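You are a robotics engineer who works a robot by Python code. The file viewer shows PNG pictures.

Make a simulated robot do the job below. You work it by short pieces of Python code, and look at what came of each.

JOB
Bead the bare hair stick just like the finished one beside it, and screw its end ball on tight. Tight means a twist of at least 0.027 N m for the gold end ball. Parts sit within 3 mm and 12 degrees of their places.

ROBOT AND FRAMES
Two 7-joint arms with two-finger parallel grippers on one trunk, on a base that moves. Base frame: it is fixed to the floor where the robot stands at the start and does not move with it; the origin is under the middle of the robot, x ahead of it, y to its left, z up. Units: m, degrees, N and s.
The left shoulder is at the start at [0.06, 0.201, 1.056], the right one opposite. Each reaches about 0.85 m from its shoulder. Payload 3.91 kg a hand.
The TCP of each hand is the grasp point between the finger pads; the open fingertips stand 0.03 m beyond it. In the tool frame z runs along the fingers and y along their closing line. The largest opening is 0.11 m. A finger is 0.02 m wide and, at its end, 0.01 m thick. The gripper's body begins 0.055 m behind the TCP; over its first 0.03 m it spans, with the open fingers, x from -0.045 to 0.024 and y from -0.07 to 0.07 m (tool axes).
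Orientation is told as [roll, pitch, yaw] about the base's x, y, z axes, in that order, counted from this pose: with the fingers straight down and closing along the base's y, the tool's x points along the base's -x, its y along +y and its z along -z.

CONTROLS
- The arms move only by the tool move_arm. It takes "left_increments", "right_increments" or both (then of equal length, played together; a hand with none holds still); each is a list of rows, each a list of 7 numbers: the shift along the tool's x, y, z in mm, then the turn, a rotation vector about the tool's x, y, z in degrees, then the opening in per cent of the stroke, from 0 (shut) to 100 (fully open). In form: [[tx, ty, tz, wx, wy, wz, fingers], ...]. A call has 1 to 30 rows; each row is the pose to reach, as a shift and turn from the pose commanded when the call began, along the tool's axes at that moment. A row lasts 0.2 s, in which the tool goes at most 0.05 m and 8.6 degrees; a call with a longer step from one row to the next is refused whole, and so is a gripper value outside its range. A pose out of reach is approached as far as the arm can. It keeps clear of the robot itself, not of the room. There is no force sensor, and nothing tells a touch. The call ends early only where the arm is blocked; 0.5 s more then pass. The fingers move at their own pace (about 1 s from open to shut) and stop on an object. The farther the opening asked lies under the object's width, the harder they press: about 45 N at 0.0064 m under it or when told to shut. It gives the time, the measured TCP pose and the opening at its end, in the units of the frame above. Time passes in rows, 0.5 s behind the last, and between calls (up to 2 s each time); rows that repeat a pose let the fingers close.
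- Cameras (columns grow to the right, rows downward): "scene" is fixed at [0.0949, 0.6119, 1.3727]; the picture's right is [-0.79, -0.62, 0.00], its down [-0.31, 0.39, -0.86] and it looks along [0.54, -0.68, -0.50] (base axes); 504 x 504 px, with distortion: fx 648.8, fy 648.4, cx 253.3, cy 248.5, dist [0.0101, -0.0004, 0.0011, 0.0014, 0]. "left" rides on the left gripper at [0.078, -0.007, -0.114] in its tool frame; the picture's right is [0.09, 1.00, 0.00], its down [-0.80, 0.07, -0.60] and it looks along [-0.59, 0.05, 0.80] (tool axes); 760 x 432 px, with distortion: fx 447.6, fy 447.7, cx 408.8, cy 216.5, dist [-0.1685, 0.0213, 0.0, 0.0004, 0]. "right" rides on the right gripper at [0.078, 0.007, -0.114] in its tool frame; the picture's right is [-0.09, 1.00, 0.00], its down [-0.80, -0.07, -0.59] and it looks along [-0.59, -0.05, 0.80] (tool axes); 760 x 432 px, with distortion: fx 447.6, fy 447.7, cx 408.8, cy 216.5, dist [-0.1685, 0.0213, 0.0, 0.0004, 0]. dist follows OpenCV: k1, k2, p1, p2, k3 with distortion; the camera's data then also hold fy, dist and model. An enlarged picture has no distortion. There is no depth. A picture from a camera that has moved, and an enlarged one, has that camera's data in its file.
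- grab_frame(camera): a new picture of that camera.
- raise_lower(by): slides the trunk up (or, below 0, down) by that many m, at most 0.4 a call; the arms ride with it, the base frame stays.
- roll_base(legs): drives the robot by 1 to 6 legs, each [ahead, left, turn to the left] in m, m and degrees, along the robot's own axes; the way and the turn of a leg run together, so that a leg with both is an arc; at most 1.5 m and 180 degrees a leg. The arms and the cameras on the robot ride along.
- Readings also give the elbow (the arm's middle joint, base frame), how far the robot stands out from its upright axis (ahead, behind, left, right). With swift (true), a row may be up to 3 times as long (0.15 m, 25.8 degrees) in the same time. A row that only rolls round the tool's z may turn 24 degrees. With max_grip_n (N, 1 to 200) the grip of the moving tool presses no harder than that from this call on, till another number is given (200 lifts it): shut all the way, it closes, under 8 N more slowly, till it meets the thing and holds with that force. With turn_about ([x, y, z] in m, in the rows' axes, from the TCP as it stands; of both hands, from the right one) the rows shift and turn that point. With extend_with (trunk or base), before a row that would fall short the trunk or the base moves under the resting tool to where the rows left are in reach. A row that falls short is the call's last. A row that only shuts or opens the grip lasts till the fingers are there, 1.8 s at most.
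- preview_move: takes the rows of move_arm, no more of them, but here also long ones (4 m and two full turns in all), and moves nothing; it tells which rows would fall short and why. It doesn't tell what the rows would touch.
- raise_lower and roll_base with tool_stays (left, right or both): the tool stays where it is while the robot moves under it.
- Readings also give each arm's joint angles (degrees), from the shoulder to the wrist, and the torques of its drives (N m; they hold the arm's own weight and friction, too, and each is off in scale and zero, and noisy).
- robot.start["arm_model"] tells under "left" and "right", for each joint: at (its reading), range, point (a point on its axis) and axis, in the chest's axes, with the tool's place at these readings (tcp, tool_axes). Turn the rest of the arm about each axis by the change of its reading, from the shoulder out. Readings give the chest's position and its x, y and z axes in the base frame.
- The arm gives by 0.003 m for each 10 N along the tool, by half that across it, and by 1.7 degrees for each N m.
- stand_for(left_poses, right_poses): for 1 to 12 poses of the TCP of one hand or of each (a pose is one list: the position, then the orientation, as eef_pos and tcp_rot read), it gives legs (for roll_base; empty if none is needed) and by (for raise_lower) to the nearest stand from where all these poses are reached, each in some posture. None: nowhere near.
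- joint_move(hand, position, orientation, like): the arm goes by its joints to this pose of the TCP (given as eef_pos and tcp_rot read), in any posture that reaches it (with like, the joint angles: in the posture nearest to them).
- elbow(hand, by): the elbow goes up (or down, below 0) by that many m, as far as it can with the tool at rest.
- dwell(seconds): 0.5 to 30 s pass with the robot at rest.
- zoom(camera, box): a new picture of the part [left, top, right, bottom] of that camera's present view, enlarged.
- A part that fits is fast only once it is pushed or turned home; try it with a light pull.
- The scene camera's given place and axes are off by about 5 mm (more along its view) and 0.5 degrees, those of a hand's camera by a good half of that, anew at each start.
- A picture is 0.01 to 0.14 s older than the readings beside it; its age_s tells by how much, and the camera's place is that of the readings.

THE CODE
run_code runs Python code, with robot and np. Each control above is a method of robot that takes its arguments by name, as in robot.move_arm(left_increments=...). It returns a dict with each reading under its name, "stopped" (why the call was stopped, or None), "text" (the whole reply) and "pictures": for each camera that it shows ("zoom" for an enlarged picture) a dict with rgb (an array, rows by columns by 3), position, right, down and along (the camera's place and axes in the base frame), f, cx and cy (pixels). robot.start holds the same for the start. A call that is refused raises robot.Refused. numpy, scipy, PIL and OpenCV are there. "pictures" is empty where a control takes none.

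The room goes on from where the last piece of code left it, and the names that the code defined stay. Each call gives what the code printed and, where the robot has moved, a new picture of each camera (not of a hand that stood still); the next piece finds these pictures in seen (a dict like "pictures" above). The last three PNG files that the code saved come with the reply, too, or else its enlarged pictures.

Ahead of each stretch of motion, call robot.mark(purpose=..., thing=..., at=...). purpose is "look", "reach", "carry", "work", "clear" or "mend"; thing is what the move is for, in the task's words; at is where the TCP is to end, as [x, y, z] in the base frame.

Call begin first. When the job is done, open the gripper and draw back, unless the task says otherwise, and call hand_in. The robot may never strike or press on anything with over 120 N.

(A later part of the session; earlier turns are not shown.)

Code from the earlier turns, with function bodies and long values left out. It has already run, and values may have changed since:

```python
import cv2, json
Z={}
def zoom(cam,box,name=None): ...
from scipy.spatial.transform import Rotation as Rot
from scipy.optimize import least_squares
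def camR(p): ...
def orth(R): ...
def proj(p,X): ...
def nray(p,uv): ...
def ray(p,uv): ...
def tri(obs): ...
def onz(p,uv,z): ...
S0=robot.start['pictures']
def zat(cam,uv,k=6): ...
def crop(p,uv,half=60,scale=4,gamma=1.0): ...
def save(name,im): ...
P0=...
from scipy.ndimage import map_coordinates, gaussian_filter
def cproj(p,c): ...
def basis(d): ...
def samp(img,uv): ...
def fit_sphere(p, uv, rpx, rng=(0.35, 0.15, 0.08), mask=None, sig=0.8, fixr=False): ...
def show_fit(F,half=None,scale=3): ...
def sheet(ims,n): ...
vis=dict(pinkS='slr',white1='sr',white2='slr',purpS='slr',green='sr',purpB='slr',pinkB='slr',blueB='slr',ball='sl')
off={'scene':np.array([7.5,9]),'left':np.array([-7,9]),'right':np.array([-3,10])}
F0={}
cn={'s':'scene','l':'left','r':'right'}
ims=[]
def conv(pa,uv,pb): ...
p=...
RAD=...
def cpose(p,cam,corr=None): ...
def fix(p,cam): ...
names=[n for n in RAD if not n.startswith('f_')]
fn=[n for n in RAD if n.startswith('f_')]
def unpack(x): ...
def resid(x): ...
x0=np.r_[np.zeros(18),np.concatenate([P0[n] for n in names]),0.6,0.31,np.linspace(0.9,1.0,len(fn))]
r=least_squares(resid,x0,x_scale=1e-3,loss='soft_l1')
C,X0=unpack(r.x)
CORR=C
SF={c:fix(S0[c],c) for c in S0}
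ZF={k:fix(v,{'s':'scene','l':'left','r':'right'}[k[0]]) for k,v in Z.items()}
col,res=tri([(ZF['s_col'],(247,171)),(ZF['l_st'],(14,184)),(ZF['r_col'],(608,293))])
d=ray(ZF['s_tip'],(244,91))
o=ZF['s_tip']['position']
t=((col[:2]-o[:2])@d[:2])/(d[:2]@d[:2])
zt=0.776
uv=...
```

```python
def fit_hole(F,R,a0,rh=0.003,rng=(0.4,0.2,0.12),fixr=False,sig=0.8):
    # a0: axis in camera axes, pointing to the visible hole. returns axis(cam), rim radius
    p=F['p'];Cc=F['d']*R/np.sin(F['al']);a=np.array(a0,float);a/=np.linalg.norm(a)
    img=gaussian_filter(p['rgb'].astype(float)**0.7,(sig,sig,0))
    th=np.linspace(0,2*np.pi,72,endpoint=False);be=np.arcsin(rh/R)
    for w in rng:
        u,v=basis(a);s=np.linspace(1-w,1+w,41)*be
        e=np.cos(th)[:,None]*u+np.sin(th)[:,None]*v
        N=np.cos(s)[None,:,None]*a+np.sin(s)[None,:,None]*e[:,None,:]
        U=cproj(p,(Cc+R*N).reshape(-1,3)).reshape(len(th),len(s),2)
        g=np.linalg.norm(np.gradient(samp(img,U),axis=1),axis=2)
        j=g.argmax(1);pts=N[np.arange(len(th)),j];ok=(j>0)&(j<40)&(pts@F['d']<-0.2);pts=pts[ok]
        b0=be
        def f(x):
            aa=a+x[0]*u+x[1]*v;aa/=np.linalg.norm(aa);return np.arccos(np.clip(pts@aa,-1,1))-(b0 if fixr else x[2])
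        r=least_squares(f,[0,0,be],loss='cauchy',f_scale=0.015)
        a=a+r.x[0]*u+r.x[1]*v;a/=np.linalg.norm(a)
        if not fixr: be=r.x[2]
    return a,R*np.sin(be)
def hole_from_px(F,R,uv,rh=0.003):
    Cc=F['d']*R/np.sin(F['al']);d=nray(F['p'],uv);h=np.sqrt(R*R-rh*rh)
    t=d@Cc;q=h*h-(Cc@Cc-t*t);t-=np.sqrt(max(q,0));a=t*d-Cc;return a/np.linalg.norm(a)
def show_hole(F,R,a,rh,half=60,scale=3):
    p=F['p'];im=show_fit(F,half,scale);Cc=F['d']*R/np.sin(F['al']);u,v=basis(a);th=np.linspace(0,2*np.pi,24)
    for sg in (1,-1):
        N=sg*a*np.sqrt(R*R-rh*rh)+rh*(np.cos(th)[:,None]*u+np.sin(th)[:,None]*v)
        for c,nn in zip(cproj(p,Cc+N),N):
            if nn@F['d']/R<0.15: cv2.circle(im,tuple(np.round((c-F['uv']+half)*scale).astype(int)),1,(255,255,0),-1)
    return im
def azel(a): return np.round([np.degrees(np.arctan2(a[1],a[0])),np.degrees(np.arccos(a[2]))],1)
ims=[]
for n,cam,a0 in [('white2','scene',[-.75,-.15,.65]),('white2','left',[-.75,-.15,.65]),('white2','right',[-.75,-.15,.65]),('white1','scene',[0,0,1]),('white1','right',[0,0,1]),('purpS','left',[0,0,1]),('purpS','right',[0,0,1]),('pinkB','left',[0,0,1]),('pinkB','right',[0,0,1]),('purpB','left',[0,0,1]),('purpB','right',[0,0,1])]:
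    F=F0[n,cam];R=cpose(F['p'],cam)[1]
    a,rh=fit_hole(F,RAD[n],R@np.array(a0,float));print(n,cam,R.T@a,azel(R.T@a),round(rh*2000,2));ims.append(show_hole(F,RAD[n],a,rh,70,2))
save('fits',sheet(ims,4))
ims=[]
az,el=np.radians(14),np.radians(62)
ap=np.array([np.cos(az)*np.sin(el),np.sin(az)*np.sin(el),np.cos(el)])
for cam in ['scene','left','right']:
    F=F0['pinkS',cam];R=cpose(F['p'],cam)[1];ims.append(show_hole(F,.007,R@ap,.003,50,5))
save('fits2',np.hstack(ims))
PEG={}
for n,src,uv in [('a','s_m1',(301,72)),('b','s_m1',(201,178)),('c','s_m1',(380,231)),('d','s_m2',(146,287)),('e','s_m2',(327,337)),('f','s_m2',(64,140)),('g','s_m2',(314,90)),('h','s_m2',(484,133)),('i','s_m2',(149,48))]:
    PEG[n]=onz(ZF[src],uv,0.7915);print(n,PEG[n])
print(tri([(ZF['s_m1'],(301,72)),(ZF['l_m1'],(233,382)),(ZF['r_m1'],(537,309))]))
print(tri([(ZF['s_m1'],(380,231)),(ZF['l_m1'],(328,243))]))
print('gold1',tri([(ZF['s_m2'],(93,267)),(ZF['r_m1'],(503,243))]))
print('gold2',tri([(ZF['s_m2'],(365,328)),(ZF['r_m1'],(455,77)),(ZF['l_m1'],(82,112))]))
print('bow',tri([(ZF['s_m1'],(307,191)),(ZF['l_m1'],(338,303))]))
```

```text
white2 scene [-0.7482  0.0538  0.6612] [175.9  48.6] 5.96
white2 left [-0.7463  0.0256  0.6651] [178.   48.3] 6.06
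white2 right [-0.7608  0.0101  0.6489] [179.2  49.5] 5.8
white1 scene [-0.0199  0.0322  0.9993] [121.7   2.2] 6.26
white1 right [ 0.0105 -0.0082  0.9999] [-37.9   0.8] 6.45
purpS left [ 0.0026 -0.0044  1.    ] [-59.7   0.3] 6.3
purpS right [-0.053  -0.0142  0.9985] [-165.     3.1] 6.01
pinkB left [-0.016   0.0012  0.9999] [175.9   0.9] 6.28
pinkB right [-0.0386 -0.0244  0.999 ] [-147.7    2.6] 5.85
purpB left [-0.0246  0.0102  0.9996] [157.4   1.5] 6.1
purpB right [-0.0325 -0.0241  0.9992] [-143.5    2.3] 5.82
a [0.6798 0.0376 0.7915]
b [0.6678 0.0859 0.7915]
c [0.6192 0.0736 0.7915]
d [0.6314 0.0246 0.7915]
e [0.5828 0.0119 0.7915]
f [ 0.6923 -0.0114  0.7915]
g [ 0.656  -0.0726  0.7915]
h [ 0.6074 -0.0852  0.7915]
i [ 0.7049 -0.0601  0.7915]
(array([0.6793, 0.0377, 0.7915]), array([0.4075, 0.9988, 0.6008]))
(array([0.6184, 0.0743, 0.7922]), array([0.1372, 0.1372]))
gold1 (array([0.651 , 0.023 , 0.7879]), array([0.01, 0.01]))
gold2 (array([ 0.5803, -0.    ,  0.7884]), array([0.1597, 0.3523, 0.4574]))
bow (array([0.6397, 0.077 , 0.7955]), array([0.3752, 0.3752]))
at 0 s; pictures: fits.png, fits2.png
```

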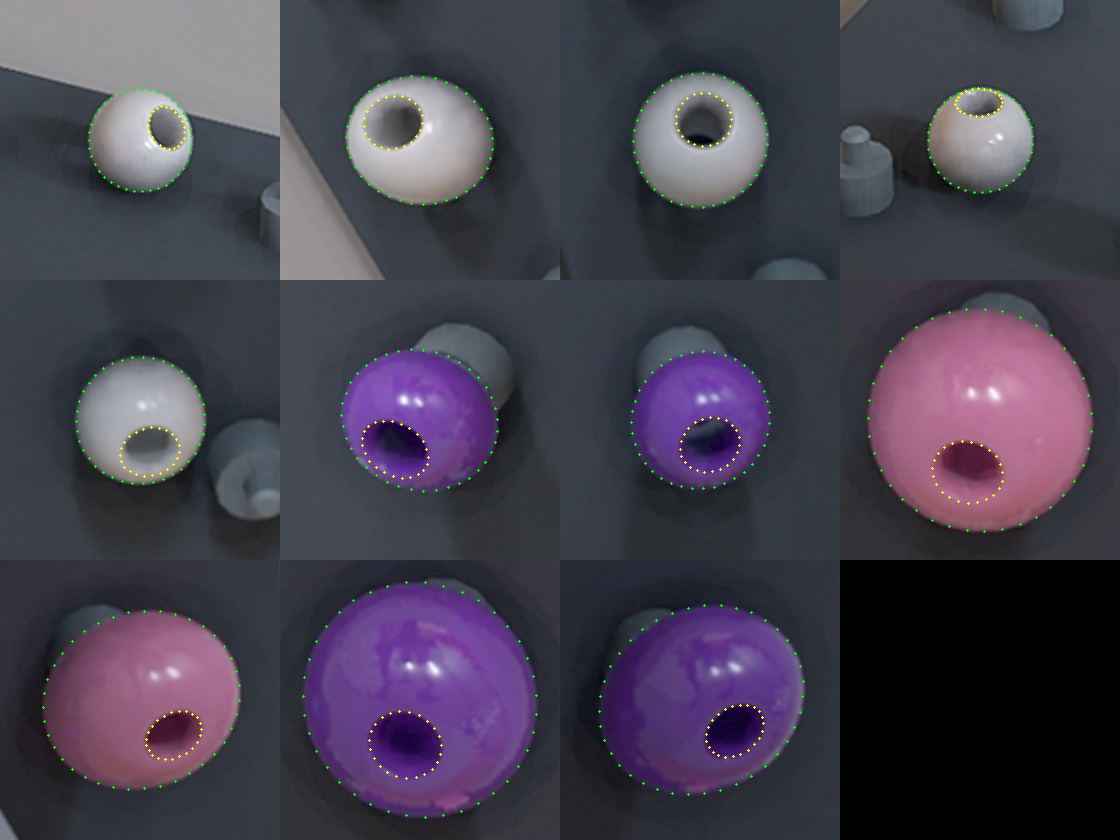

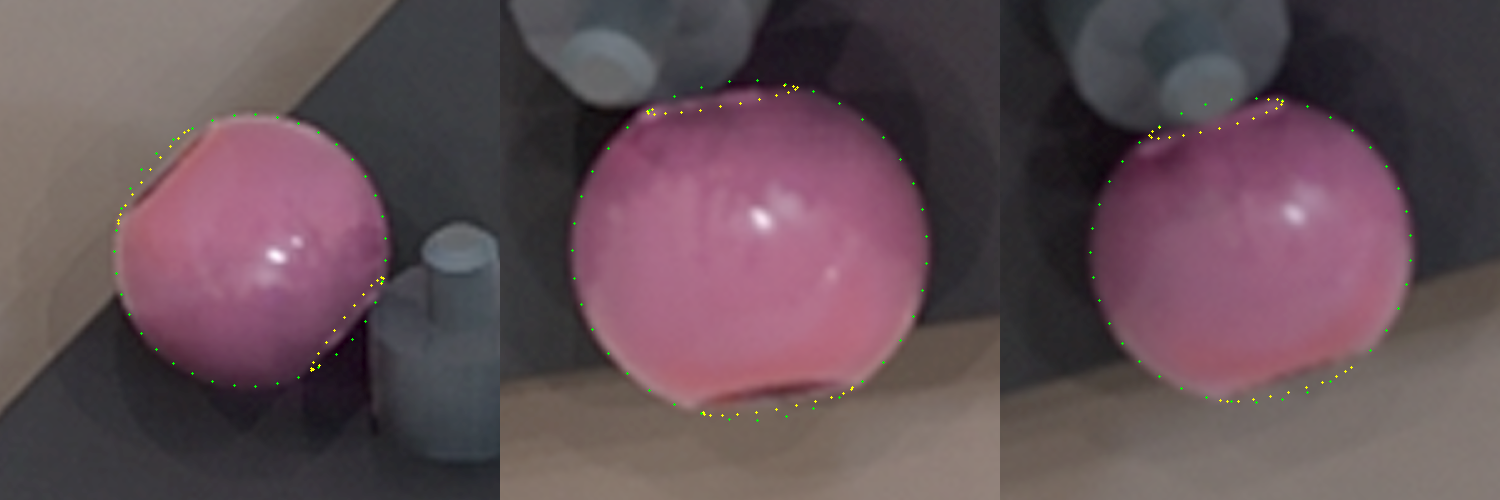

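```python
ims=[]
az,el=np.radians(16),np.radians(53)
ap=np.array([np.cos(az)*np.sin(el),np.sin(az)*np.sin(el),np.cos(el)])
for cam in ['scene','left','right']:
    F=F0['pinkS',cam];R=cpose(F['p'],cam)[1];ims.append(show_hole(F,.007,R@ap,.0033,50,5))
save('fits2',np.hstack(ims))
for uv in [(366,0),(383,42)]: print('floor/wall',onz(SF['right'],uv,0))
nw=np.array([-0.25,0.968,0]);pw=np.array([0.56,-0.23,0])
def onplane(p,uv,n,q):
    d=ray(p,uv);return p['position']+d*((q-p['position'])@n)/(d@n)
for uv in [(462,100),(410,430),(495,130),(440,440)]: print('frame',onplane(SF['scene'],uv,nw,pw))
for uv in [(0,243),(140,105),(270,0),(0,60)]: print('frame r',onplane(SF['right'],uv,nw,pw))
save('right',cv2.resize((255*(S0['right']['rgb']/255.)**0.7).astype(np.uint8),None,fx=1.6,fy=1.6))
poses=[[0.651,0.023,0.813,0,0,-5],[0.58,0,0.813,0,0,78],[0.682,-0.025,0.815,0,0,50],[0.691,0.042,0.815,0,0,15],[0.615,-0.081,0.805,0,-40,0],[0.62,0.233,1.06,0,0,0],[0.62,0.233,1.06,0,10,0],[0.60,0.233,1.04,0,-52,0],[0.62,0.233,0.965,0,0,0],[0.595,-0.036,0.82,0,0,0]]
r=robot.stand_for(left_poses=poses);print(r['text'])
# bow wings
for nm,a,b in [('mat',((ZF['s_m1'],(268,229)),(ZF['l_m1'],(388,294))),((ZF['s_m1'],(346,163)),(ZF['l_m1'],(291,299))))]:
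    A=tri(a);B=tri(b);print(A,B,np.degrees(np.arctan2(*(A[0]-B[0])[1::-1])),np.linalg.norm(A[0]-B[0]))
A=tri([(ZF['s_bot'],(139,124)),(ZF['l_st'],(441,283))]);B=tri([(ZF['s_bot'],(262,27)),(ZF['l_st'],(305,300))]);print(A,B,np.degrees(np.arctan2(*(A[0]-B[0])[1::-1])),np.linalg.norm(A[0]-B[0]))
```

```text
floor/wall [ 0.5563 -0.2511  0.    ]
floor/wall [ 0.6758 -0.2186  0.    ]
frame [ 0.4247 -0.2649  1.1036]
frame [ 0.4185 -0.2665  0.4708]
frame [ 0.3754 -0.2777  1.0673]
frame [ 0.3645 -0.2805  0.4692]
frame r [ 0.418  -0.2667  1.1802]
frame r [ 0.4171 -0.2669  1.0696]
frame r [ 0.4141 -0.2677  0.8008]
frame r [ 0.3678 -0.2796  1.1311]
legs: [[0.15, 0.0, 0.0]]
by: 0.0
(array([0.6356, 0.0939, 0.7954]), array([1.1727, 1.1727])) (array([0.6409, 0.0612, 0.794 ]), array([0.8266, 0.8266])) 99.32276919606386 0.03314719166666254
(array([0.5948, 0.3308, 0.9469]), array([1.1884, 1.1884])) (array([0.603 , 0.299 , 0.9461]), array([0.5077, 0.5077])) 104.47569241466067 0.03283746860855212
at 0 s; pictures: scene, fits2.png, right.png
```

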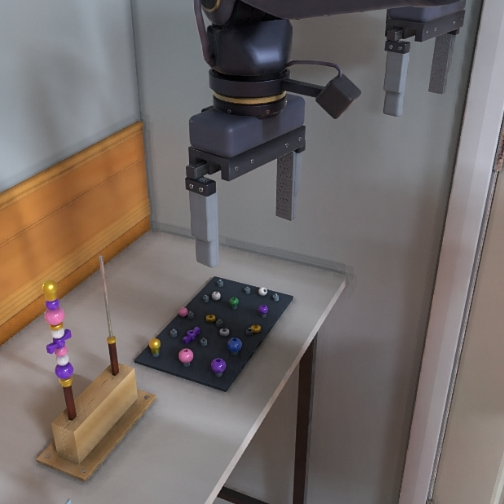

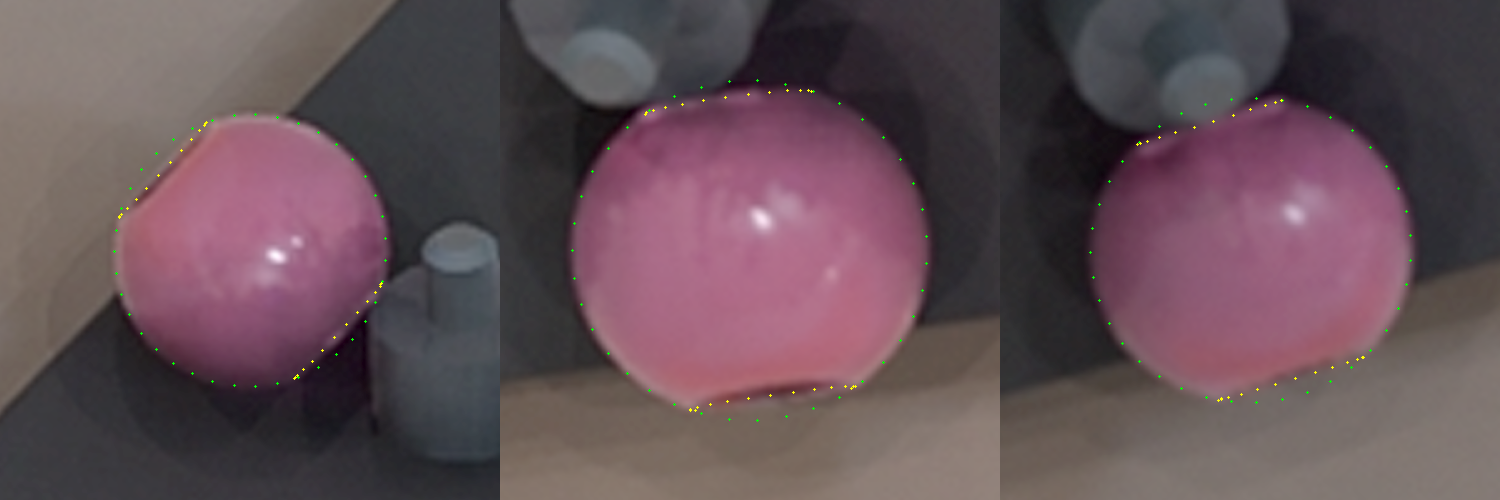

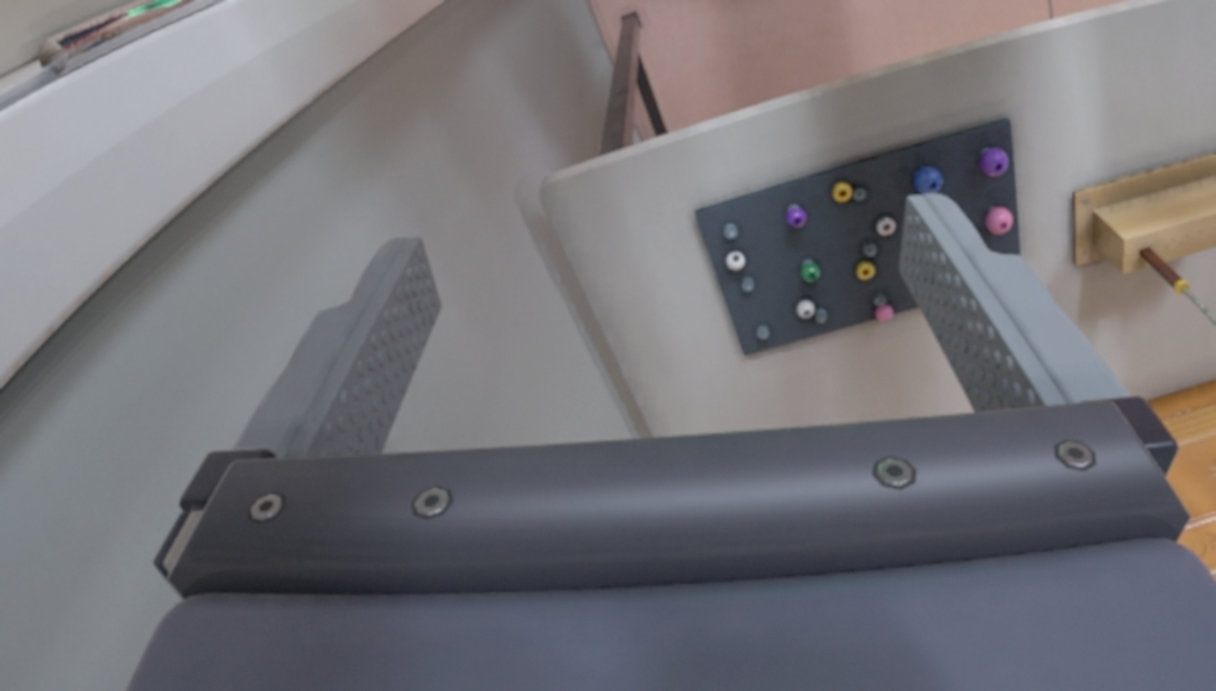

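```python
AM=robot.start['arm_model']['left']
R_DOWN=np.array([[-1,0,0],[0,1,0],[0,0,-1.]])
def Rrpy(rpy): return Rot.from_euler('xyz',rpy,degrees=True).as_matrix()@R_DOWN
def rpyR(R): return Rot.from_matrix(R@R_DOWN.T).as_euler('xyz',degrees=True)
def fk(q,am=AM,full=False):
    R=np.eye(3);t=np.zeros(3);pts=[]
    for i in range(7):
        ax=np.array(am['axis'][i]);ax/=np.linalg.norm(ax);pt=np.array(am['point'][i])
        pts.append(R@pt+t)
        Ri=Rot.from_rotvec(ax*np.radians(q[i]-am['at'][i])).as_matrix()
        t=t+R@(pt-Ri@pt);R=R@Ri
    out=(R@np.array(am['tcp'])+t, orth(R@np.array(am['tool_axes']).T))
    return out+(pts,) if full else out
def ik(pos,R,q0,chest):
    lo,hi=np.array(AM['range']).T
    def f(q):
        p,Rq=fk(q);return np.r_[(p+chest-pos)*1000,np.degrees(Rot.from_matrix(Rq@R.T).as_rotvec())*3,(q-q0)*0.01]
    r=least_squares(f,np.clip(q0,lo+1.1,hi-1.1),bounds=(lo+1,hi-1));return r.x,np.linalg.norm(r.fun[:6])
chest=np.array([0.12,0.045,1.056])
for ps in poses:
    q,e=ik(np.array(ps[:3]),Rrpy(ps[3:]),np.array(AM['at']),chest);print(ps,q.round(0),round(e,2),fk(q,full=True)[2][3]+chest)
print(Rrpy([0,-52,0]))
```

```text
[0.651, 0.023, 0.813, 0, 0, -5] [-23.  68.  -1.  73. -23.  50.  34.] 0.0 [0.4661 0.1746 1.2185]
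[0.58, 0, 0.813, 0, 0, 78] [-44.  66. -23.  87.   6.  40. 105.] 0.01 [0.4018 0.0914 1.2572]
[0.682, -0.025, 0.815, 0, 0, 50] [-30.  76. -10.  56. -10.  57.  83.] 0.0 [0.4621 0.1186 1.1884]
[0.691, 0.042, 0.815, 0, 0, 15] [-21.  71.  -4.  63. -18.  54.  47.] 0.0 [0.4751 0.1753 1.2016]
[0.615, -0.081, 0.805, 0, -40, 0] [-74.  86. -44.  91.   3.   6.  60.] 0.01 [ 0.2706 -0.051   1.1883]
[0.62, 0.233, 1.06, 0, 0, 0] [-11.  28.  -0.  83. -20.  75.  17.] 0.0 [0.3323 0.3207 1.3479]
[0.62, 0.233, 1.06, 0, 10, 0] [-10.  34.  -0.  74. -18.  87.  15.] 0.0 [0.3622 0.3127 1.332 ]
[0.6, 0.233, 1.04, 0, -52, 0] [   4.   10.   16.  129. -114.   26.  105.] 0.02 [0.239  0.3637 1.3674]
[0.62, 0.233, 0.965, 0, 0, 0] [ -8.  34.  -2.  91. -22.  59.  19.] 0.0 [0.3652 0.3186 1.3285]
[0.595, -0.036, 0.82, 0, 0, 0] [-33.  67.  -2.  78. -21.  47.  47.] 0.0 [0.4403 0.1326 1.2372]
[[-0.6157  0.      0.788 ]
 [ 0.      1.      0.    ]
 [-0.788   0.     -0.6157]]
at 0 s; pictures: none, as the robot has not moved
```

```python
robot.mark(purpose='reach',thing='first gold spacer bead on the mat',at=[0.651,0.023,0.813])
r=robot.roll_base(legs=[[0.12,0.045,0]],tool_stays='right')
print(r['text']);LAST=r
```

```text
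clock: 5.4
left_eef_pos: [0.5364, 0.216, 1.0966]
left_tcp_rot: [0.0, 0.1, 0.0]
left_finger_gap: 0.11
left_joint angles: [-14.7, 16.8, 0.7, 91.8, -20.0, 77.8, 20.7]
left_joint torques: [-3.08, -9.79, 2.35, -5.76, 0.08, -0.09, 0.12]
left_elbow: [0.2533, 0.3244, 1.3673]
right_eef_pos: [0.4269, -0.1288, 1.1613]
right_tcp_rot: [0.1, 0.1, 0.0]
right_finger_gap: 0.1099
right_joint angles: [-70.0, -0.3, -42.1, 101.0, -17.8, 88.9, 29.7]
right_joint torques: [-2.34, 0.37, 2.11, -6.0, 0.03, 0.06, 0.08]
right_elbow: [0.1537, -0.2823, 1.3745]
trunk travel left (down, up): [-0.5, 0.09]
robot x, y, heading: [0.0943, 0.039, 0.1]
stands out: [0.489, 0.287, 0.359, 0.393]
chest position: [0.0968, 0.0348, 1.055]
chest axes: [[1.0, -0.0001, -0.0013], [0.0001, 1.0, 0.0], [0.0013, 0.0, 1.0]]
stopped in leg 1: the robot was blocked (the scanner: something stands in an arm's way); the commanded pose is now the measured one
at 5 s; pictures: scene, left
```

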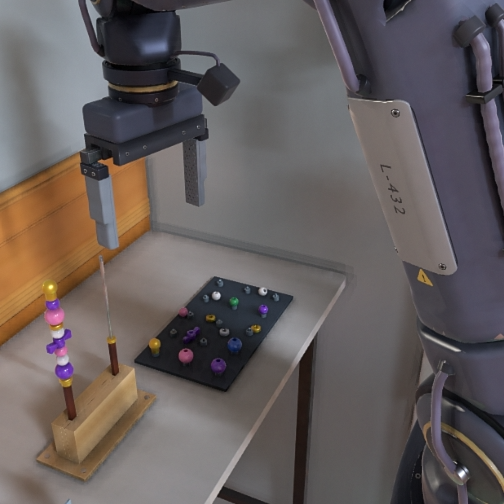

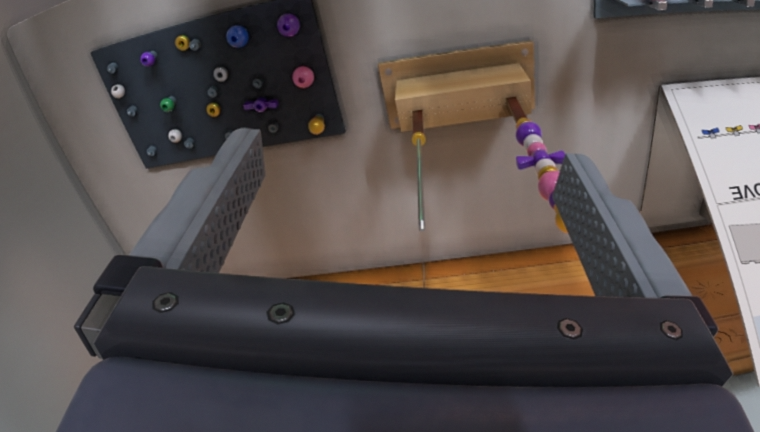

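```python
S1=dict(seen); print({k:(v['position'],v['right'],v['down'],v['along']) for k,v in seen.items()})
def obs_sphere(cam,base,X,R,rng=(0.3,0.15,0.08),mask=None,duv=(0,0),k=6):
    bf=fix(base,cam); uv0=proj(bf,X)
    H,W=base['rgb'].shape[:2]
    if not(8<uv0[0]<W-8 and 8<uv0[1]<H-8): return None
    p=zat(cam,uv0,k); pf=fix(p,cam); uv=proj(pf,X)+np.array(duv)
    D=np.linalg.norm(X-pf['position'])
    return fit_sphere(p,uv,R/D*p['f']/nray(p,uv)[2],rng=rng,mask=mask)
F1={};ims=[]
for n in ['white1','white2','purpS','green','purpB','pinkB','blueB','ball','f_purpB','f_w1','f_pink','f_w2']:
    F=obs_sphere('left',S1['left'],X0[n],RAD[n],rng=(0.25,0.15,0.08))
    if F is None: continue
    pf=fix(F['p'],'left');F1[n]=F
    print(n,(F['uv']-proj(pf,X0[n])).round(1),round(np.sin(F['al'])*np.linalg.norm(X0[n]-pf['position'])*2000,2),round(F['inl'],2));ims.append(show_fit(F,90,1.2))
save('fits',sheet(ims,6))
fa=zat('left',(245,150));fb=zat('left',(575,175))
save('fing',np.hstack([fa['rgb'],fb['rgb']]))
FING0=(fa,fb)
ra=zat('left',(421,205));rb=zat('left',(419,150));save('rod',np.hstack([ra['rgb'],rb['rgb']]));ROD1=(ra,rb)
```

```text
{'scene': (array([0.0949, 0.6119, 1.3727]), array([-0.7854, -0.619 ,  0.    ]), array([-0.3111,  0.3947, -0.8645]), array([ 0.5352, -0.679 , -0.5026])), 'right': (array([ 0.3493, -0.122 ,  1.2755]), array([ 0.0864,  0.9963, -0.0001]), array([ 0.8025, -0.0695,  0.5925]), array([ 0.5904, -0.0513, -0.8055])), 'left': (array([0.4574, 0.2092, 1.2109]), array([-0.088 ,  0.9961,  0.0005]), array([0.8025, 0.0706, 0.5925]), array([ 0.5901,  0.0525, -0.8056]))}
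white1 [-9.  -5.7] 14.0 1.0
white2 [-8.1 -5.5] 14.01 1.0
purpS [-9.2 -6.2] 13.93 0.94
green [-9.2 -6.1] 13.91 0.88
purpB [-8.8 -7.8] 20.09 1.0
pinkB [-9.3 -7. ] 20.1 1.0
blueB [-9.  -7.2] 20.06 1.0
ball [-9.9 -5.7] 15.95 0.72
f_purpB [-9.1 -9.2] 19.9 0.75
f_w1 [ -9.6 -10.9] 13.77 0.62
f_pink [-9.4 -9.4] 14.02 0.63
f_w2 [7.2 6.1] 14.11 0.32
at 5 s; pictures: fits.png, fing.png, rod.png
```

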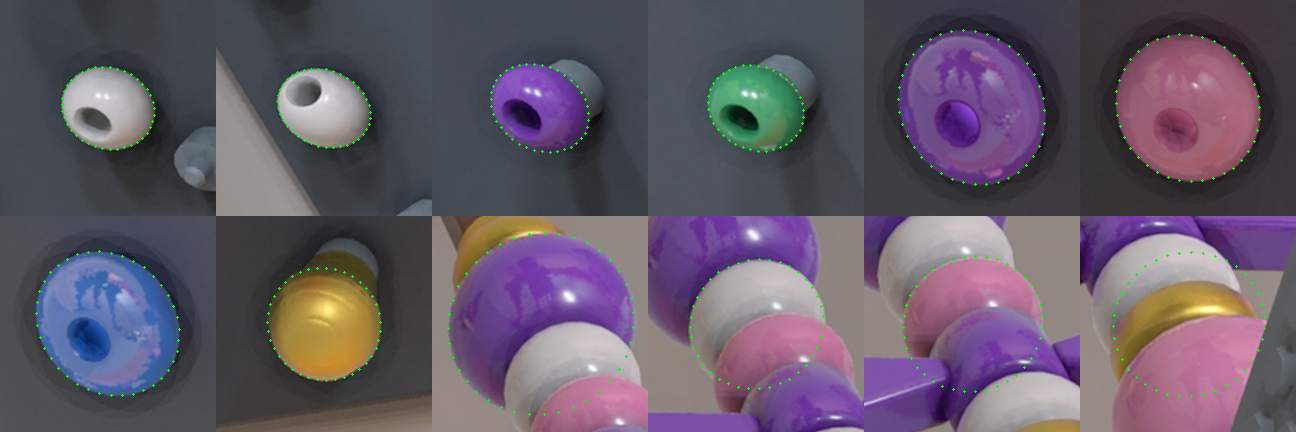

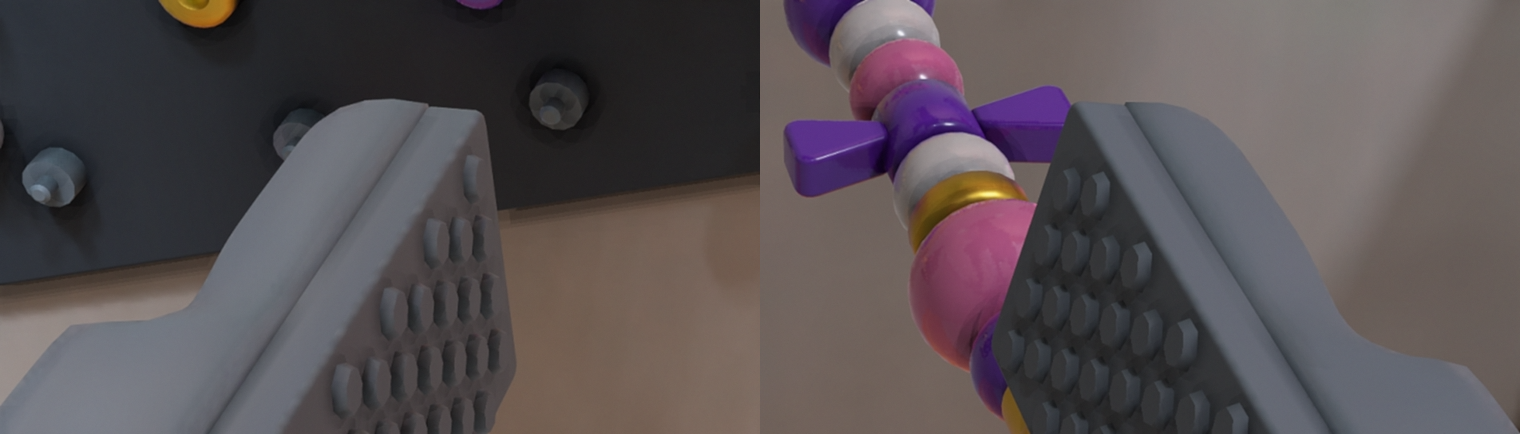

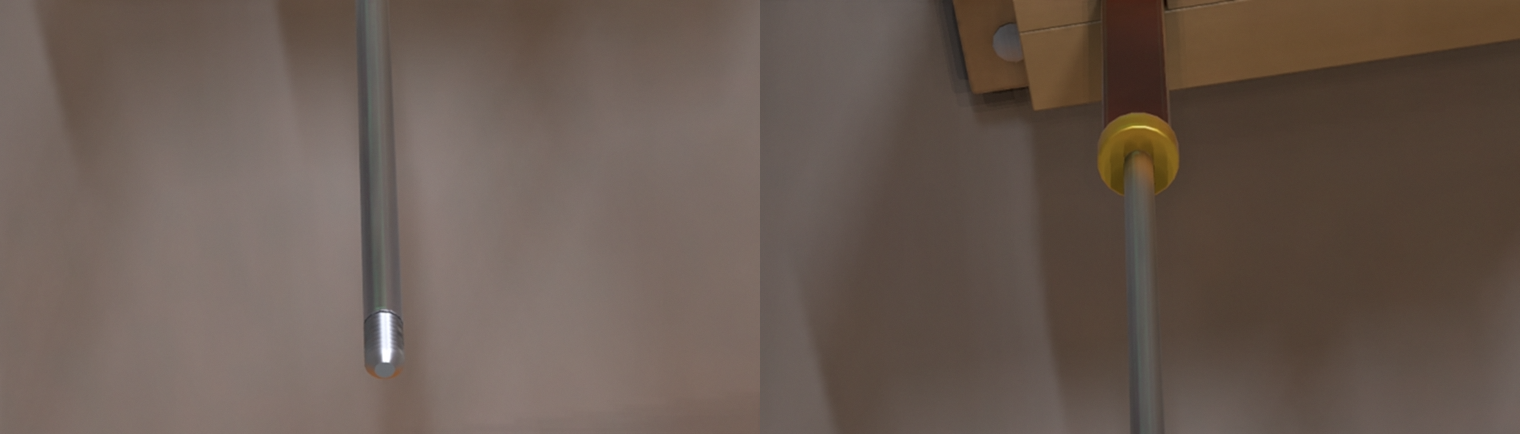

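```python
F1.pop('f_w2',None)
def toolpose(r,h='left'): return np.array(r[h+'_eef_pos']),Rrpy(r[h+'_tcp_rot'])
MO=[]
def add_mount(r,p):
    t,R=toolpose(r);MO.append((R.T@(p['position']-t),orth(camR(p))@R))
add_mount(robot.start,S0['left']);add_mount(LAST,S1['left'])
for m in MO: print(m)
def mount_nom():
    return np.mean([m[0] for m in MO],0),orth(np.mean([m[1] for m in MO],0))
mt,mR=mount_nom();mt=np.array([0.0783,-0.0068,-0.1143])
def toolcam(p,mt,mR):
    q=dict(p);q['position']=mt;q['right'],q['down'],q['along']=mR;return q
qa,qb=toolcam(fa,mt,mR),toolcam(fb,mt,mR)
ey=np.array([0,1,0.])
for uv in [(482,113),(516,372),(435,242),(395,314),(348,390),(473,178)]: print('a',uv,onplane(qa,uv,ey,-0.055*ey)*1000)
for uv in [(313,104),(232,345),(338,193),(376,265),(422,345),(309,188)]: print('b',uv,onplane(qb,uv,ey,0.055*ey)*1000)
save('fing',np.hstack([crop(fa,(440,230),150,2.5,0.7),crop(fb,(340,220),150,2.5,0.7)]))
```

```text
(array([ 0.0784, -0.0068, -0.1148]), array([[ 0.0896,  0.996 , -0.0007],
       [-0.8014,  0.0717, -0.5939],
       [-0.5914,  0.0538,  0.8046]]))
(array([ 0.0792, -0.0068, -0.1142]), array([[ 0.088 ,  0.9961, -0.0003],
       [-0.8015,  0.0706, -0.5939],
       [-0.5915,  0.0525,  0.8046]]))
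a (482, 113) [  4.0051 -55.      33.729 ]
a (516, 372) [-16.0685 -55.      34.2058]
a (435, 242) [  0.9222 -55.      21.7715]
a (395, 314) [  0.5936 -55.      13.3891]
a (348, 390) [  0.6884 -55.       4.6186]
a (473, 178) [  1.0011 -55.      30.353 ]
b (313, 104) [ 9.7179 55.     22.8618]
b (232, 345) [-8.3356 55.     22.7236]
b (338, 193) [ 7.6349 55.     15.4723]
b (376, 265) [ 7.3337 55.      7.7527]
b (422, 345) [ 7.2851 55.     -0.5102]
b (309, 188) [ 5.6423 55.     19.4809]
at 5 s; pictures: fing.png
```

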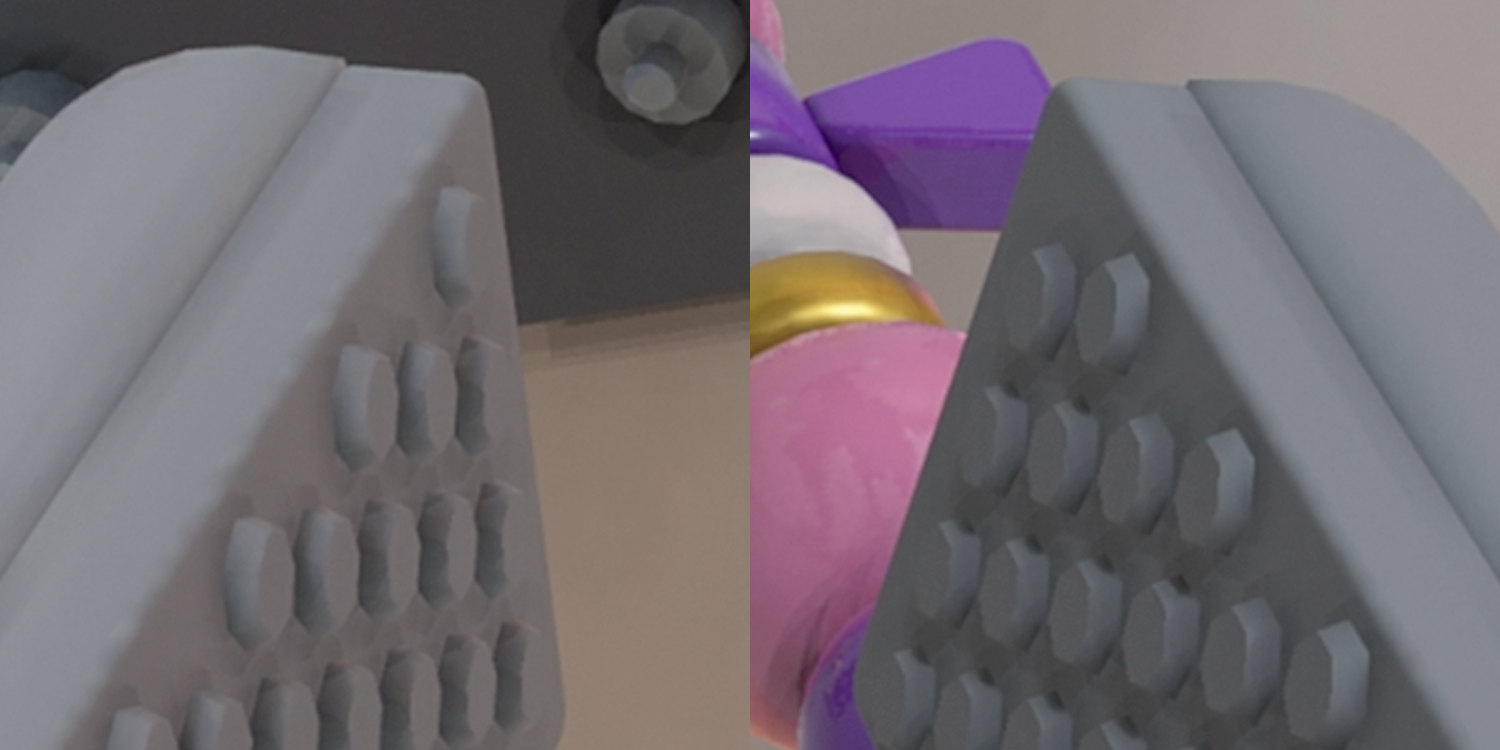

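```python
def rv(R): return Rot.from_matrix(R).as_rotvec()
def Rv(v): return Rot.from_rotvec(v).as_matrix()
def fit_line(p,a,b,w,dark=None,n=40):
    # centre line of a rod between pixel a and b, about w px wide -> points (n,2), widths
    img=gaussian_filter(p['rgb'].astype(float)**0.7,(0.8,0.8,0));a=np.array(a,float);b=np.array(b,float)
    t=(b-a)/np.linalg.norm(b-a);nn=np.array([-t[1],t[0]]);s=np.linspace(-w*0.85,w*0.85,201)
    prof=[]
    ks=np.linspace(0,1,n)
    L=[];Rr=[]
    for k in ks:
        c=a+(b-a)*k
        U=c+s[None,:,None]*nn+np.linspace(-3,3,5)[:,None,None]*t
        g=np.linalg.norm(np.gradient(samp(img,U).mean(0),axis=0),axis=1)
        l=(s<-w*0.36);r_=(s>w*0.36)
        L.append(s[l][g[l].argmax()]);Rr.append(s[r_][g[r_].argmax()])
    out=[]
    for v in (np.array(L),np.array(Rr)):
        q=least_squares(lambda x:x[0]+x[1]*ks-v,[np.median(v),0],loss='cauchy',f_scale=0.5).x;out.append(q)
    m=(out[0]+out[1])/2;ww=out[1]-out[0]
    return a+m[0]*nn,b+(m[0]+m[1])*nn,(ww[0],ww[0]+ww[1])
def uncrop(c,half,scale,px): return np.array(c)+np.array(px)/scale-half
VIEWS=[]  # left-hand views
def new_view(r,p,w=1.0):
    V=dict(eef=toolpose(r),cam=(p['position'].copy(),orth(camR(p))),sph=[],pts=[],rod=[],w=w);VIEWS.append(V);return V
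V=new_view(robot.start,S0['left']);V['sph']=[(n,F) for (n,c),F in F0.items() if c=='left']
V['pts']=[('collar',nray(Z['l_st'],(14,184)),1.5/1480),('gold2',nray(Z['l_m1'],(82,112)),2/1480),('bow',nray(Z['l_m1'],(338,303)),2/1480)]
V=new_view(LAST,S1['left']);V['sph']=list(F1.items())
V['pts']=[('collar',nray(rb,(378.5,161)),1.5/2680),('tip',nray(ra,(384.5,369)),1.5/2680)]
EXT={'scene':dict(p=S0['scene'],sph=[(n,F) for (n,c),F in F0.items() if c=='scene'],pts=[('collar',nray(Z['s_col'],(247,171)),1.5/3890),('tip',nray(Z['s_tip'],(244,93)),1.5/3890),('gold1',nray(Z['s_m2'],(93,267)),1.5/3890),('gold2',nray(Z['s_m2'],(365,328)),1.5/3890),('bow',nray(Z['s_m1'],(307,191)),1.5/3890)]),
     'right':dict(p=S0['right'],sph=[(n,F) for (n,c),F in F0.items() if c=='right'],pts=[('collar',nray(Z['r_col'],(608,293)),2/1800),('gold1',nray(Z['r_m1'],(503,243)),2/1480),('gold2',nray(Z['r_m1'],(455,77)),2/1480)])}
FOBS=[((0.0098,-0.0555,0.0298),nray(fa,uncrop((440,230),150,2.5,(485,74))),2.5/2500),((-0.0098,-0.0555,0.0298),nray(fa,uncrop((440,230),150,2.5,(567,722))),5/2500),
      ((0.0098,0.0555,0.0298),nray(fb,uncrop((340,220),150,2.5,(306,78))),2.5/2500),((-0.0098,0.0555,0.0298),nray(fb,uncrop((340,220),150,2.5,(100,690))),5/2500)]
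X=dict(X0);X.update(collar=col,tip=np.array([0.6202,0.2329,1.0037]),gold1=np.array([0.651,0.023,0.7879]),gold2=np.array([0.5803,0,0.7884]),bow=np.array([0.6397,0.077,0.7955]))
MT0,MR0=np.array([0.0783,-0.0068,-0.1143]),mR.copy()
def BA(verbose=True):
    global X,MT,MR,MTN,MRN,CORR
    nm=list(X);nv=len(VIEWS)
    def unp(x):
        d={};d['scene']=x[0:6];d['right']=x[6:12]
        d['Mn']=(MT0+x[12:15],Rv(x[15:18])@MR0);d['M']=(d['Mn'][0]+x[18:21],Rv(x[21:24])@d['Mn'][1])
        d['T']=[(V['eef'][0]+x[24+6*i:27+6*i],Rv(x[27+6*i:30+6*i])@V['eef'][1]) for i,V in enumerate(VIEWS)]
        k=24+6*nv;d['X']={n:X[n]+x[k+3*i:k+3*i+3] for i,n in enumerate(nm)};return d
    def ob(r,pos,R,V,XX):
        for n,F in V['sph']:
            v=R@(XX[n]-pos);D=np.linalg.norm(v);v/=D;f=F['p']['f'];s=0.5/f*(2 if n.startswith('f_') else 1)
            e=v-F['d'];r+=[e[0]/s,e[1]/s,e[2]/s,(np.arcsin(RAD[n]/D)-F['al'])*f/0.35]
        for n,dd,s in V['pts']:
            v=R@(XX[n]-pos);v/=np.linalg.norm(v);r+=list((v-dd)/s)
    def f(x):
        d=unp(x);XX=d['X'];r=[]
        for c in EXT: ob(r,*cpose(EXT[c]['p'],c,d[c]),EXT[c],XX)
        for V,(t,R) in zip(VIEWS,d['T']):
            ob(r,t+R@d['M'][0],d['M'][1]@R.T,V,XX)
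            r+=list((t-V['eef'][0])/0.0005)+list(rv(R@V['eef'][1].T)/0.0012)
            r+=list((t+R@d['Mn'][0]-V['cam'][0])/0.0005)+list(rv((d['Mn'][1]@R.T).T@V['cam'][1])/0.0012)
        for P,dd,s in FOBS:
            v=d['M'][1]@(np.array(P)-d['M'][0]);v/=np.linalg.norm(v);r+=list((v-dd)/s)
        r+=list(d['scene']/np.array([.004,.004,.007,.007,.007,.007]))+list(d['right']/np.array([.0025,.0025,.003,.005,.005,.005]))
        r+=list(x[12:15]/0.0004)+list(x[18:21]/0.003)+list(x[21:24]/0.005)
        r+=[(XX['purpB'][2]-XX['pinkB'][2])/1e-4,(XX['purpB'][2]-XX['blueB'][2])/1e-4,(XX['purpS'][2]-XX['green'][2])/1e-4,(XX['white2'][2]-XX['pinkS'][2])/2e-4,(XX['gold1'][2]-XX['gold2'][2])/1e-4]
        for n in fn[1:]: r+=list((XX[n][:2]-XX[fn[0]][:2])/0.0004)
        return np.array(r)
    r=least_squares(f,np.zeros(24+6*nv+3*len(nm)),x_scale=1e-3,loss='soft_l1',f_scale=1.5)
    d=unp(r.x);X=d['X'];MT,MR=d['M'];MTN,MRN=d['Mn'];CORR['scene']=d['scene'];CORR['right']=d['right']
    CORR['left']=np.r_[MRN@(MT-MTN),rv(MR@MRN.T)]
    for V,T in zip(VIEWS,d['T']): V['T']=T
    if verbose:
        print('rms',np.sqrt(np.mean(r.fun**2)).round(2),'mount',(MT*1000).round(2),'nom',(MTN*1000).round(2))
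        for c in CORR: print(c,(CORR[c][:3]*1000).round(2),np.degrees(CORR[c][3:]).round(2))
        for n in X: print(n,(X[n]*1000).round(1))
        for V in VIEWS[-4:]: print('view',(V['T'][0]*1000).round(1),rpyR(V['T'][1]).round(2),'read',(V['eef'][0]*1000).round(1))
BA()
```

```text
rms 0.48 mount [  81.72   -9.08 -113.34] nom [  78.53   -6.83 -114.35]
scene [ 0.53  4.05 -5.12] [-0.48  0.21  0.55]
left [-1.95 -3.32 -1.2 ] [ 0.16  0.01 -0.13]
right [-2.49 -2.1  -1.94] [-0.   -0.08 -0.18]
pinkS [688.   38.9 788. ]
white1 [679.1 -27.6 787.2]
white2 [628.2 -84.4 788. ]
purpS [591.4 -38.5 793.5]
green [640.2 -26.1 793.5]
purpB [554.6 107.7 796.3]
pinkB [603.4 120.  796.3]
blueB [566.9  58.9 796.3]
ball [652.6 132.4 800. ]
f_purpB [596.8 312.8 900.9]
f_w1 [596.6 312.7 916.4]
f_pink [596.7 312.8 928.5]
f_w2 [596.9 312.7 953. ]
f_pinkB [596.7 312.8 974.6]
f_purpS [596.8 312.8 989.6]
f_ball [ 596.8  312.8 1009.2]
collar [617.5 230.4 884.9]
tip [ 618.   229.8 1001.5]
gold1 [647.6  20.4 787.4]
gold2 [577.2  -2.8 787.4]
bow [636.7  74.3 794.7]
view [ 440.6  180.9 1096.3] [-0.03  0.1   0.02] read [ 440.7  181.2 1096.2]
view [ 536.4  216.4 1096.6] [ 0.04  0.09 -0.03] read [ 536.4  216.  1096.6]
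at 5 s; pictures: none, as the robot has not moved
```

```python
from scipy.spatial.transform import Slerp
CMD=[VIEWS[-1]['T'][0].copy(),VIEWS[-1]['T'][1].copy(),100.0]
LOG=[]
def to_rows(path):
    p0,R0=CMD[0],CMD[1]
    return [[*map(float,R0.T@(p-p0)*1000),*map(float,np.degrees(rv(R0.T@R))),float(g)] for p,R,g in path]
def play(path,grip=None,quiet=False):
    global LAST
    kw={} if grip is None else dict(max_grip_n=grip)
    for i in range(0,len(path),30):
        part=path[i:i+30]
        r=robot.move_arm(left_increments=to_rows(part),**kw);LAST=r
        if r['stopped']:
            print('STOPPED',r['text']);CMD[0],CMD[1]=toolpose(r);CMD[2]=part[-1][2];raise RuntimeError('stopped')
        CMD[0],CMD[1],CMD[2]=np.array(part[-1][0],float),part[-1][1],part[-1][2]
    t,R=toolpose(r);LOG.append((CMD[0].copy(),CMD[1].copy(),t,R,r['left_joint angles'],r['left_joint torques']))
    if not quiet: print('t',r['clock'],'cmd',(CMD[0]*1000).round(1),rpyR(CMD[1]).round(1),'err',((t-CMD[0])*1000).round(1),np.degrees(rv(R@CMD[1].T)).round(2),'gap',r['left_finger_gap'],'q',r['left_joint angles'],'tq',r['left_joint torques'])
    return r
def bez(P,s):
    P=[np.array(p,float) for p in P]
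    while len(P)>1: P=[a+(b-a)*s for a,b in zip(P[:-1],P[1:])]
    return P[0]
def sm(s): s=np.clip(s,0,1);return s*s*(3-2*s)
def curve(ctrl,R1=None,g1=None,v=0.04,w=7.5,start=None,rwin=(0,1),gwin=(0,0.7),nmin=2,ease=(True,True)):
    # Bezier from the commanded pose through control points; eased timing
    p0,R0,g0=start if start is not None else CMD
    R1=R0 if R1 is None else R1;g1=g0 if g1 is None else g1
    P=[p0]+list(ctrl);ss=np.linspace(0,1,400);pts=np.array([bez(P,s) for s in ss])
    rot=rv(R0.T@R1);ang=np.degrees(np.linalg.norm(rot))
    rf=sm((ss-rwin[0])/(rwin[1]-rwin[0]))*0.5+0.5*np.clip((ss-rwin[0])/(rwin[1]-rwin[0]),0,1)
    cost=np.r_[0,np.cumsum(np.maximum(np.linalg.norm(np.diff(pts,axis=0),axis=1)/v,np.diff(rf)*ang/w)+1e-9)]
    T=cost[-1];ra=[min(2.0,T) if e else 0 for e in ease];N=max(nmin,int(np.ceil(T+sum(ra)/2)))
    tt=np.linspace(0,N,600);vel=np.ones(600)
    if ease[0]: vel=np.minimum(vel,tt/min(2.0,N/2))
    if ease[1]: vel=np.minimum(vel,(N-tt)/min(2.0,N/2))
    c=np.r_[0,np.cumsum((vel[1:]+vel[:-1])/2)];c*=T/c[-1]
    out=[]
    for k in range(1,N+1):
        s=np.interp(np.interp(k,tt,c),cost,ss)
        out.append((bez(P,s),R0@Rv(rot*np.interp(s,ss,rf)),g0+(g1-g0)*np.clip((s-gwin[0])/(gwin[1]-gwin[0]),0,1)))
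    return out
def pct(mm): return mm/1.1
def preview(path):
    r=robot.preview_move(left_increments=to_rows(path[:30]));print(len(path),r['text'])
G=np.array([X['gold1'][0],X['gold1'][1],0.8122]);Rg=Rrpy([0,0,0])
path=curve([[0.57,0.10,1.05],G+[0,0,0.12],G+[0,0,0.018]],Rg,pct(26))
preview(path)
robot.mark(purpose='reach',thing='first gold spacer bead',at=G.tolist())
r=play(path)
```

```text
12 every row is in reach
t 8.8 cmd [647.6  20.4 830.2] [ 0.  0. -0.] err [-1.  -1.5  0.2] [-0.  -0.2 -0.1] gap 0.0261 q [-22.1, 67.0, -0.4, 69.4, -23.0, 53.4, 37.3] tq [-5.78, -19.81, 1.73, -4.53, 0.05, -0.14, 0.13]
at 9 s; pictures: scene, left
```

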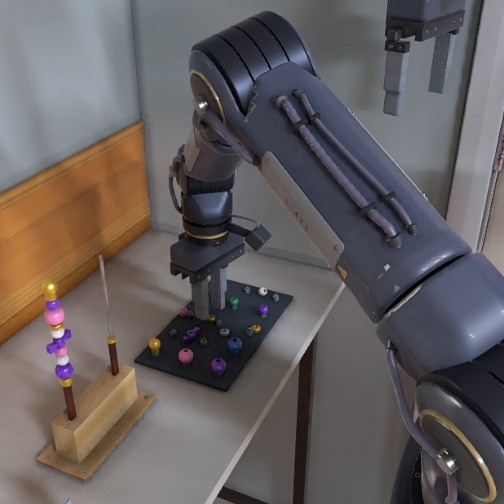

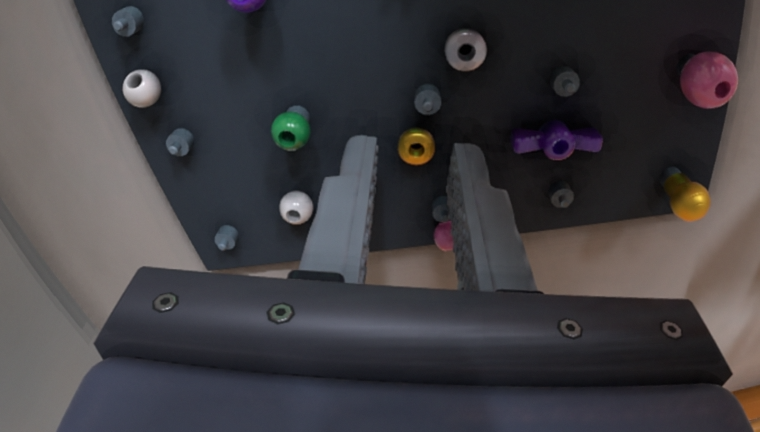

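```python
def observe(names,base=None,rng=(0.25,0.12,0.06),show=True,minin=0.55):
    base=base or seen['left'];out=[];ims=[]
    for n in names:
        F=obs_sphere('left',base,X[n],RAD[n],rng=rng)
        if F is None: continue
        pf=fix(F['p'],'left');dia=np.sin(F['al'])*np.linalg.norm(X[n]-pf['position'])*2000
        print(n,(F['uv']-proj(pf,X[n])).round(1),round(dia,2),round(F['inl'],2))
        h=int(F['al']*F['p']['f']/F['d'][2]**2*1.25);ims.append(cv2.resize(show_fit(F,h,150/h),(300,300)))
        if F['inl']>minin and abs(dia/2000/RAD[n]-1)<0.03: out.append((n,F))
    if show and ims: save('fits',sheet(ims,min(5,len(ims))))
    return out
V=new_view(LAST,seen['left']);V['sph']=observe(['white1','white2','green','pinkB','ball'])
pa=zat('left',(415,165));save('fing',crop(pa,(380,217),380,2,0.7)[326:1194])
ps=zat('scene',(208,312));save('sc',crop(ps,(252,252),200,2,0.7))
print(proj(fix(pa,'left'),X['gold1']))
```

```text
white1 [-14.6  18.3] 14.19 1.0
white2 [-24.1   8.7] 14.15 1.0
green [-16.9  14. ] 14.17 0.76
pinkB [25.4  7.2] 20.35 0.97
ball [25.  15.6] 16.28 0.65
[395.0902 112.9161]
at 9 s; pictures: fits.png, fing.png, sc.png
```

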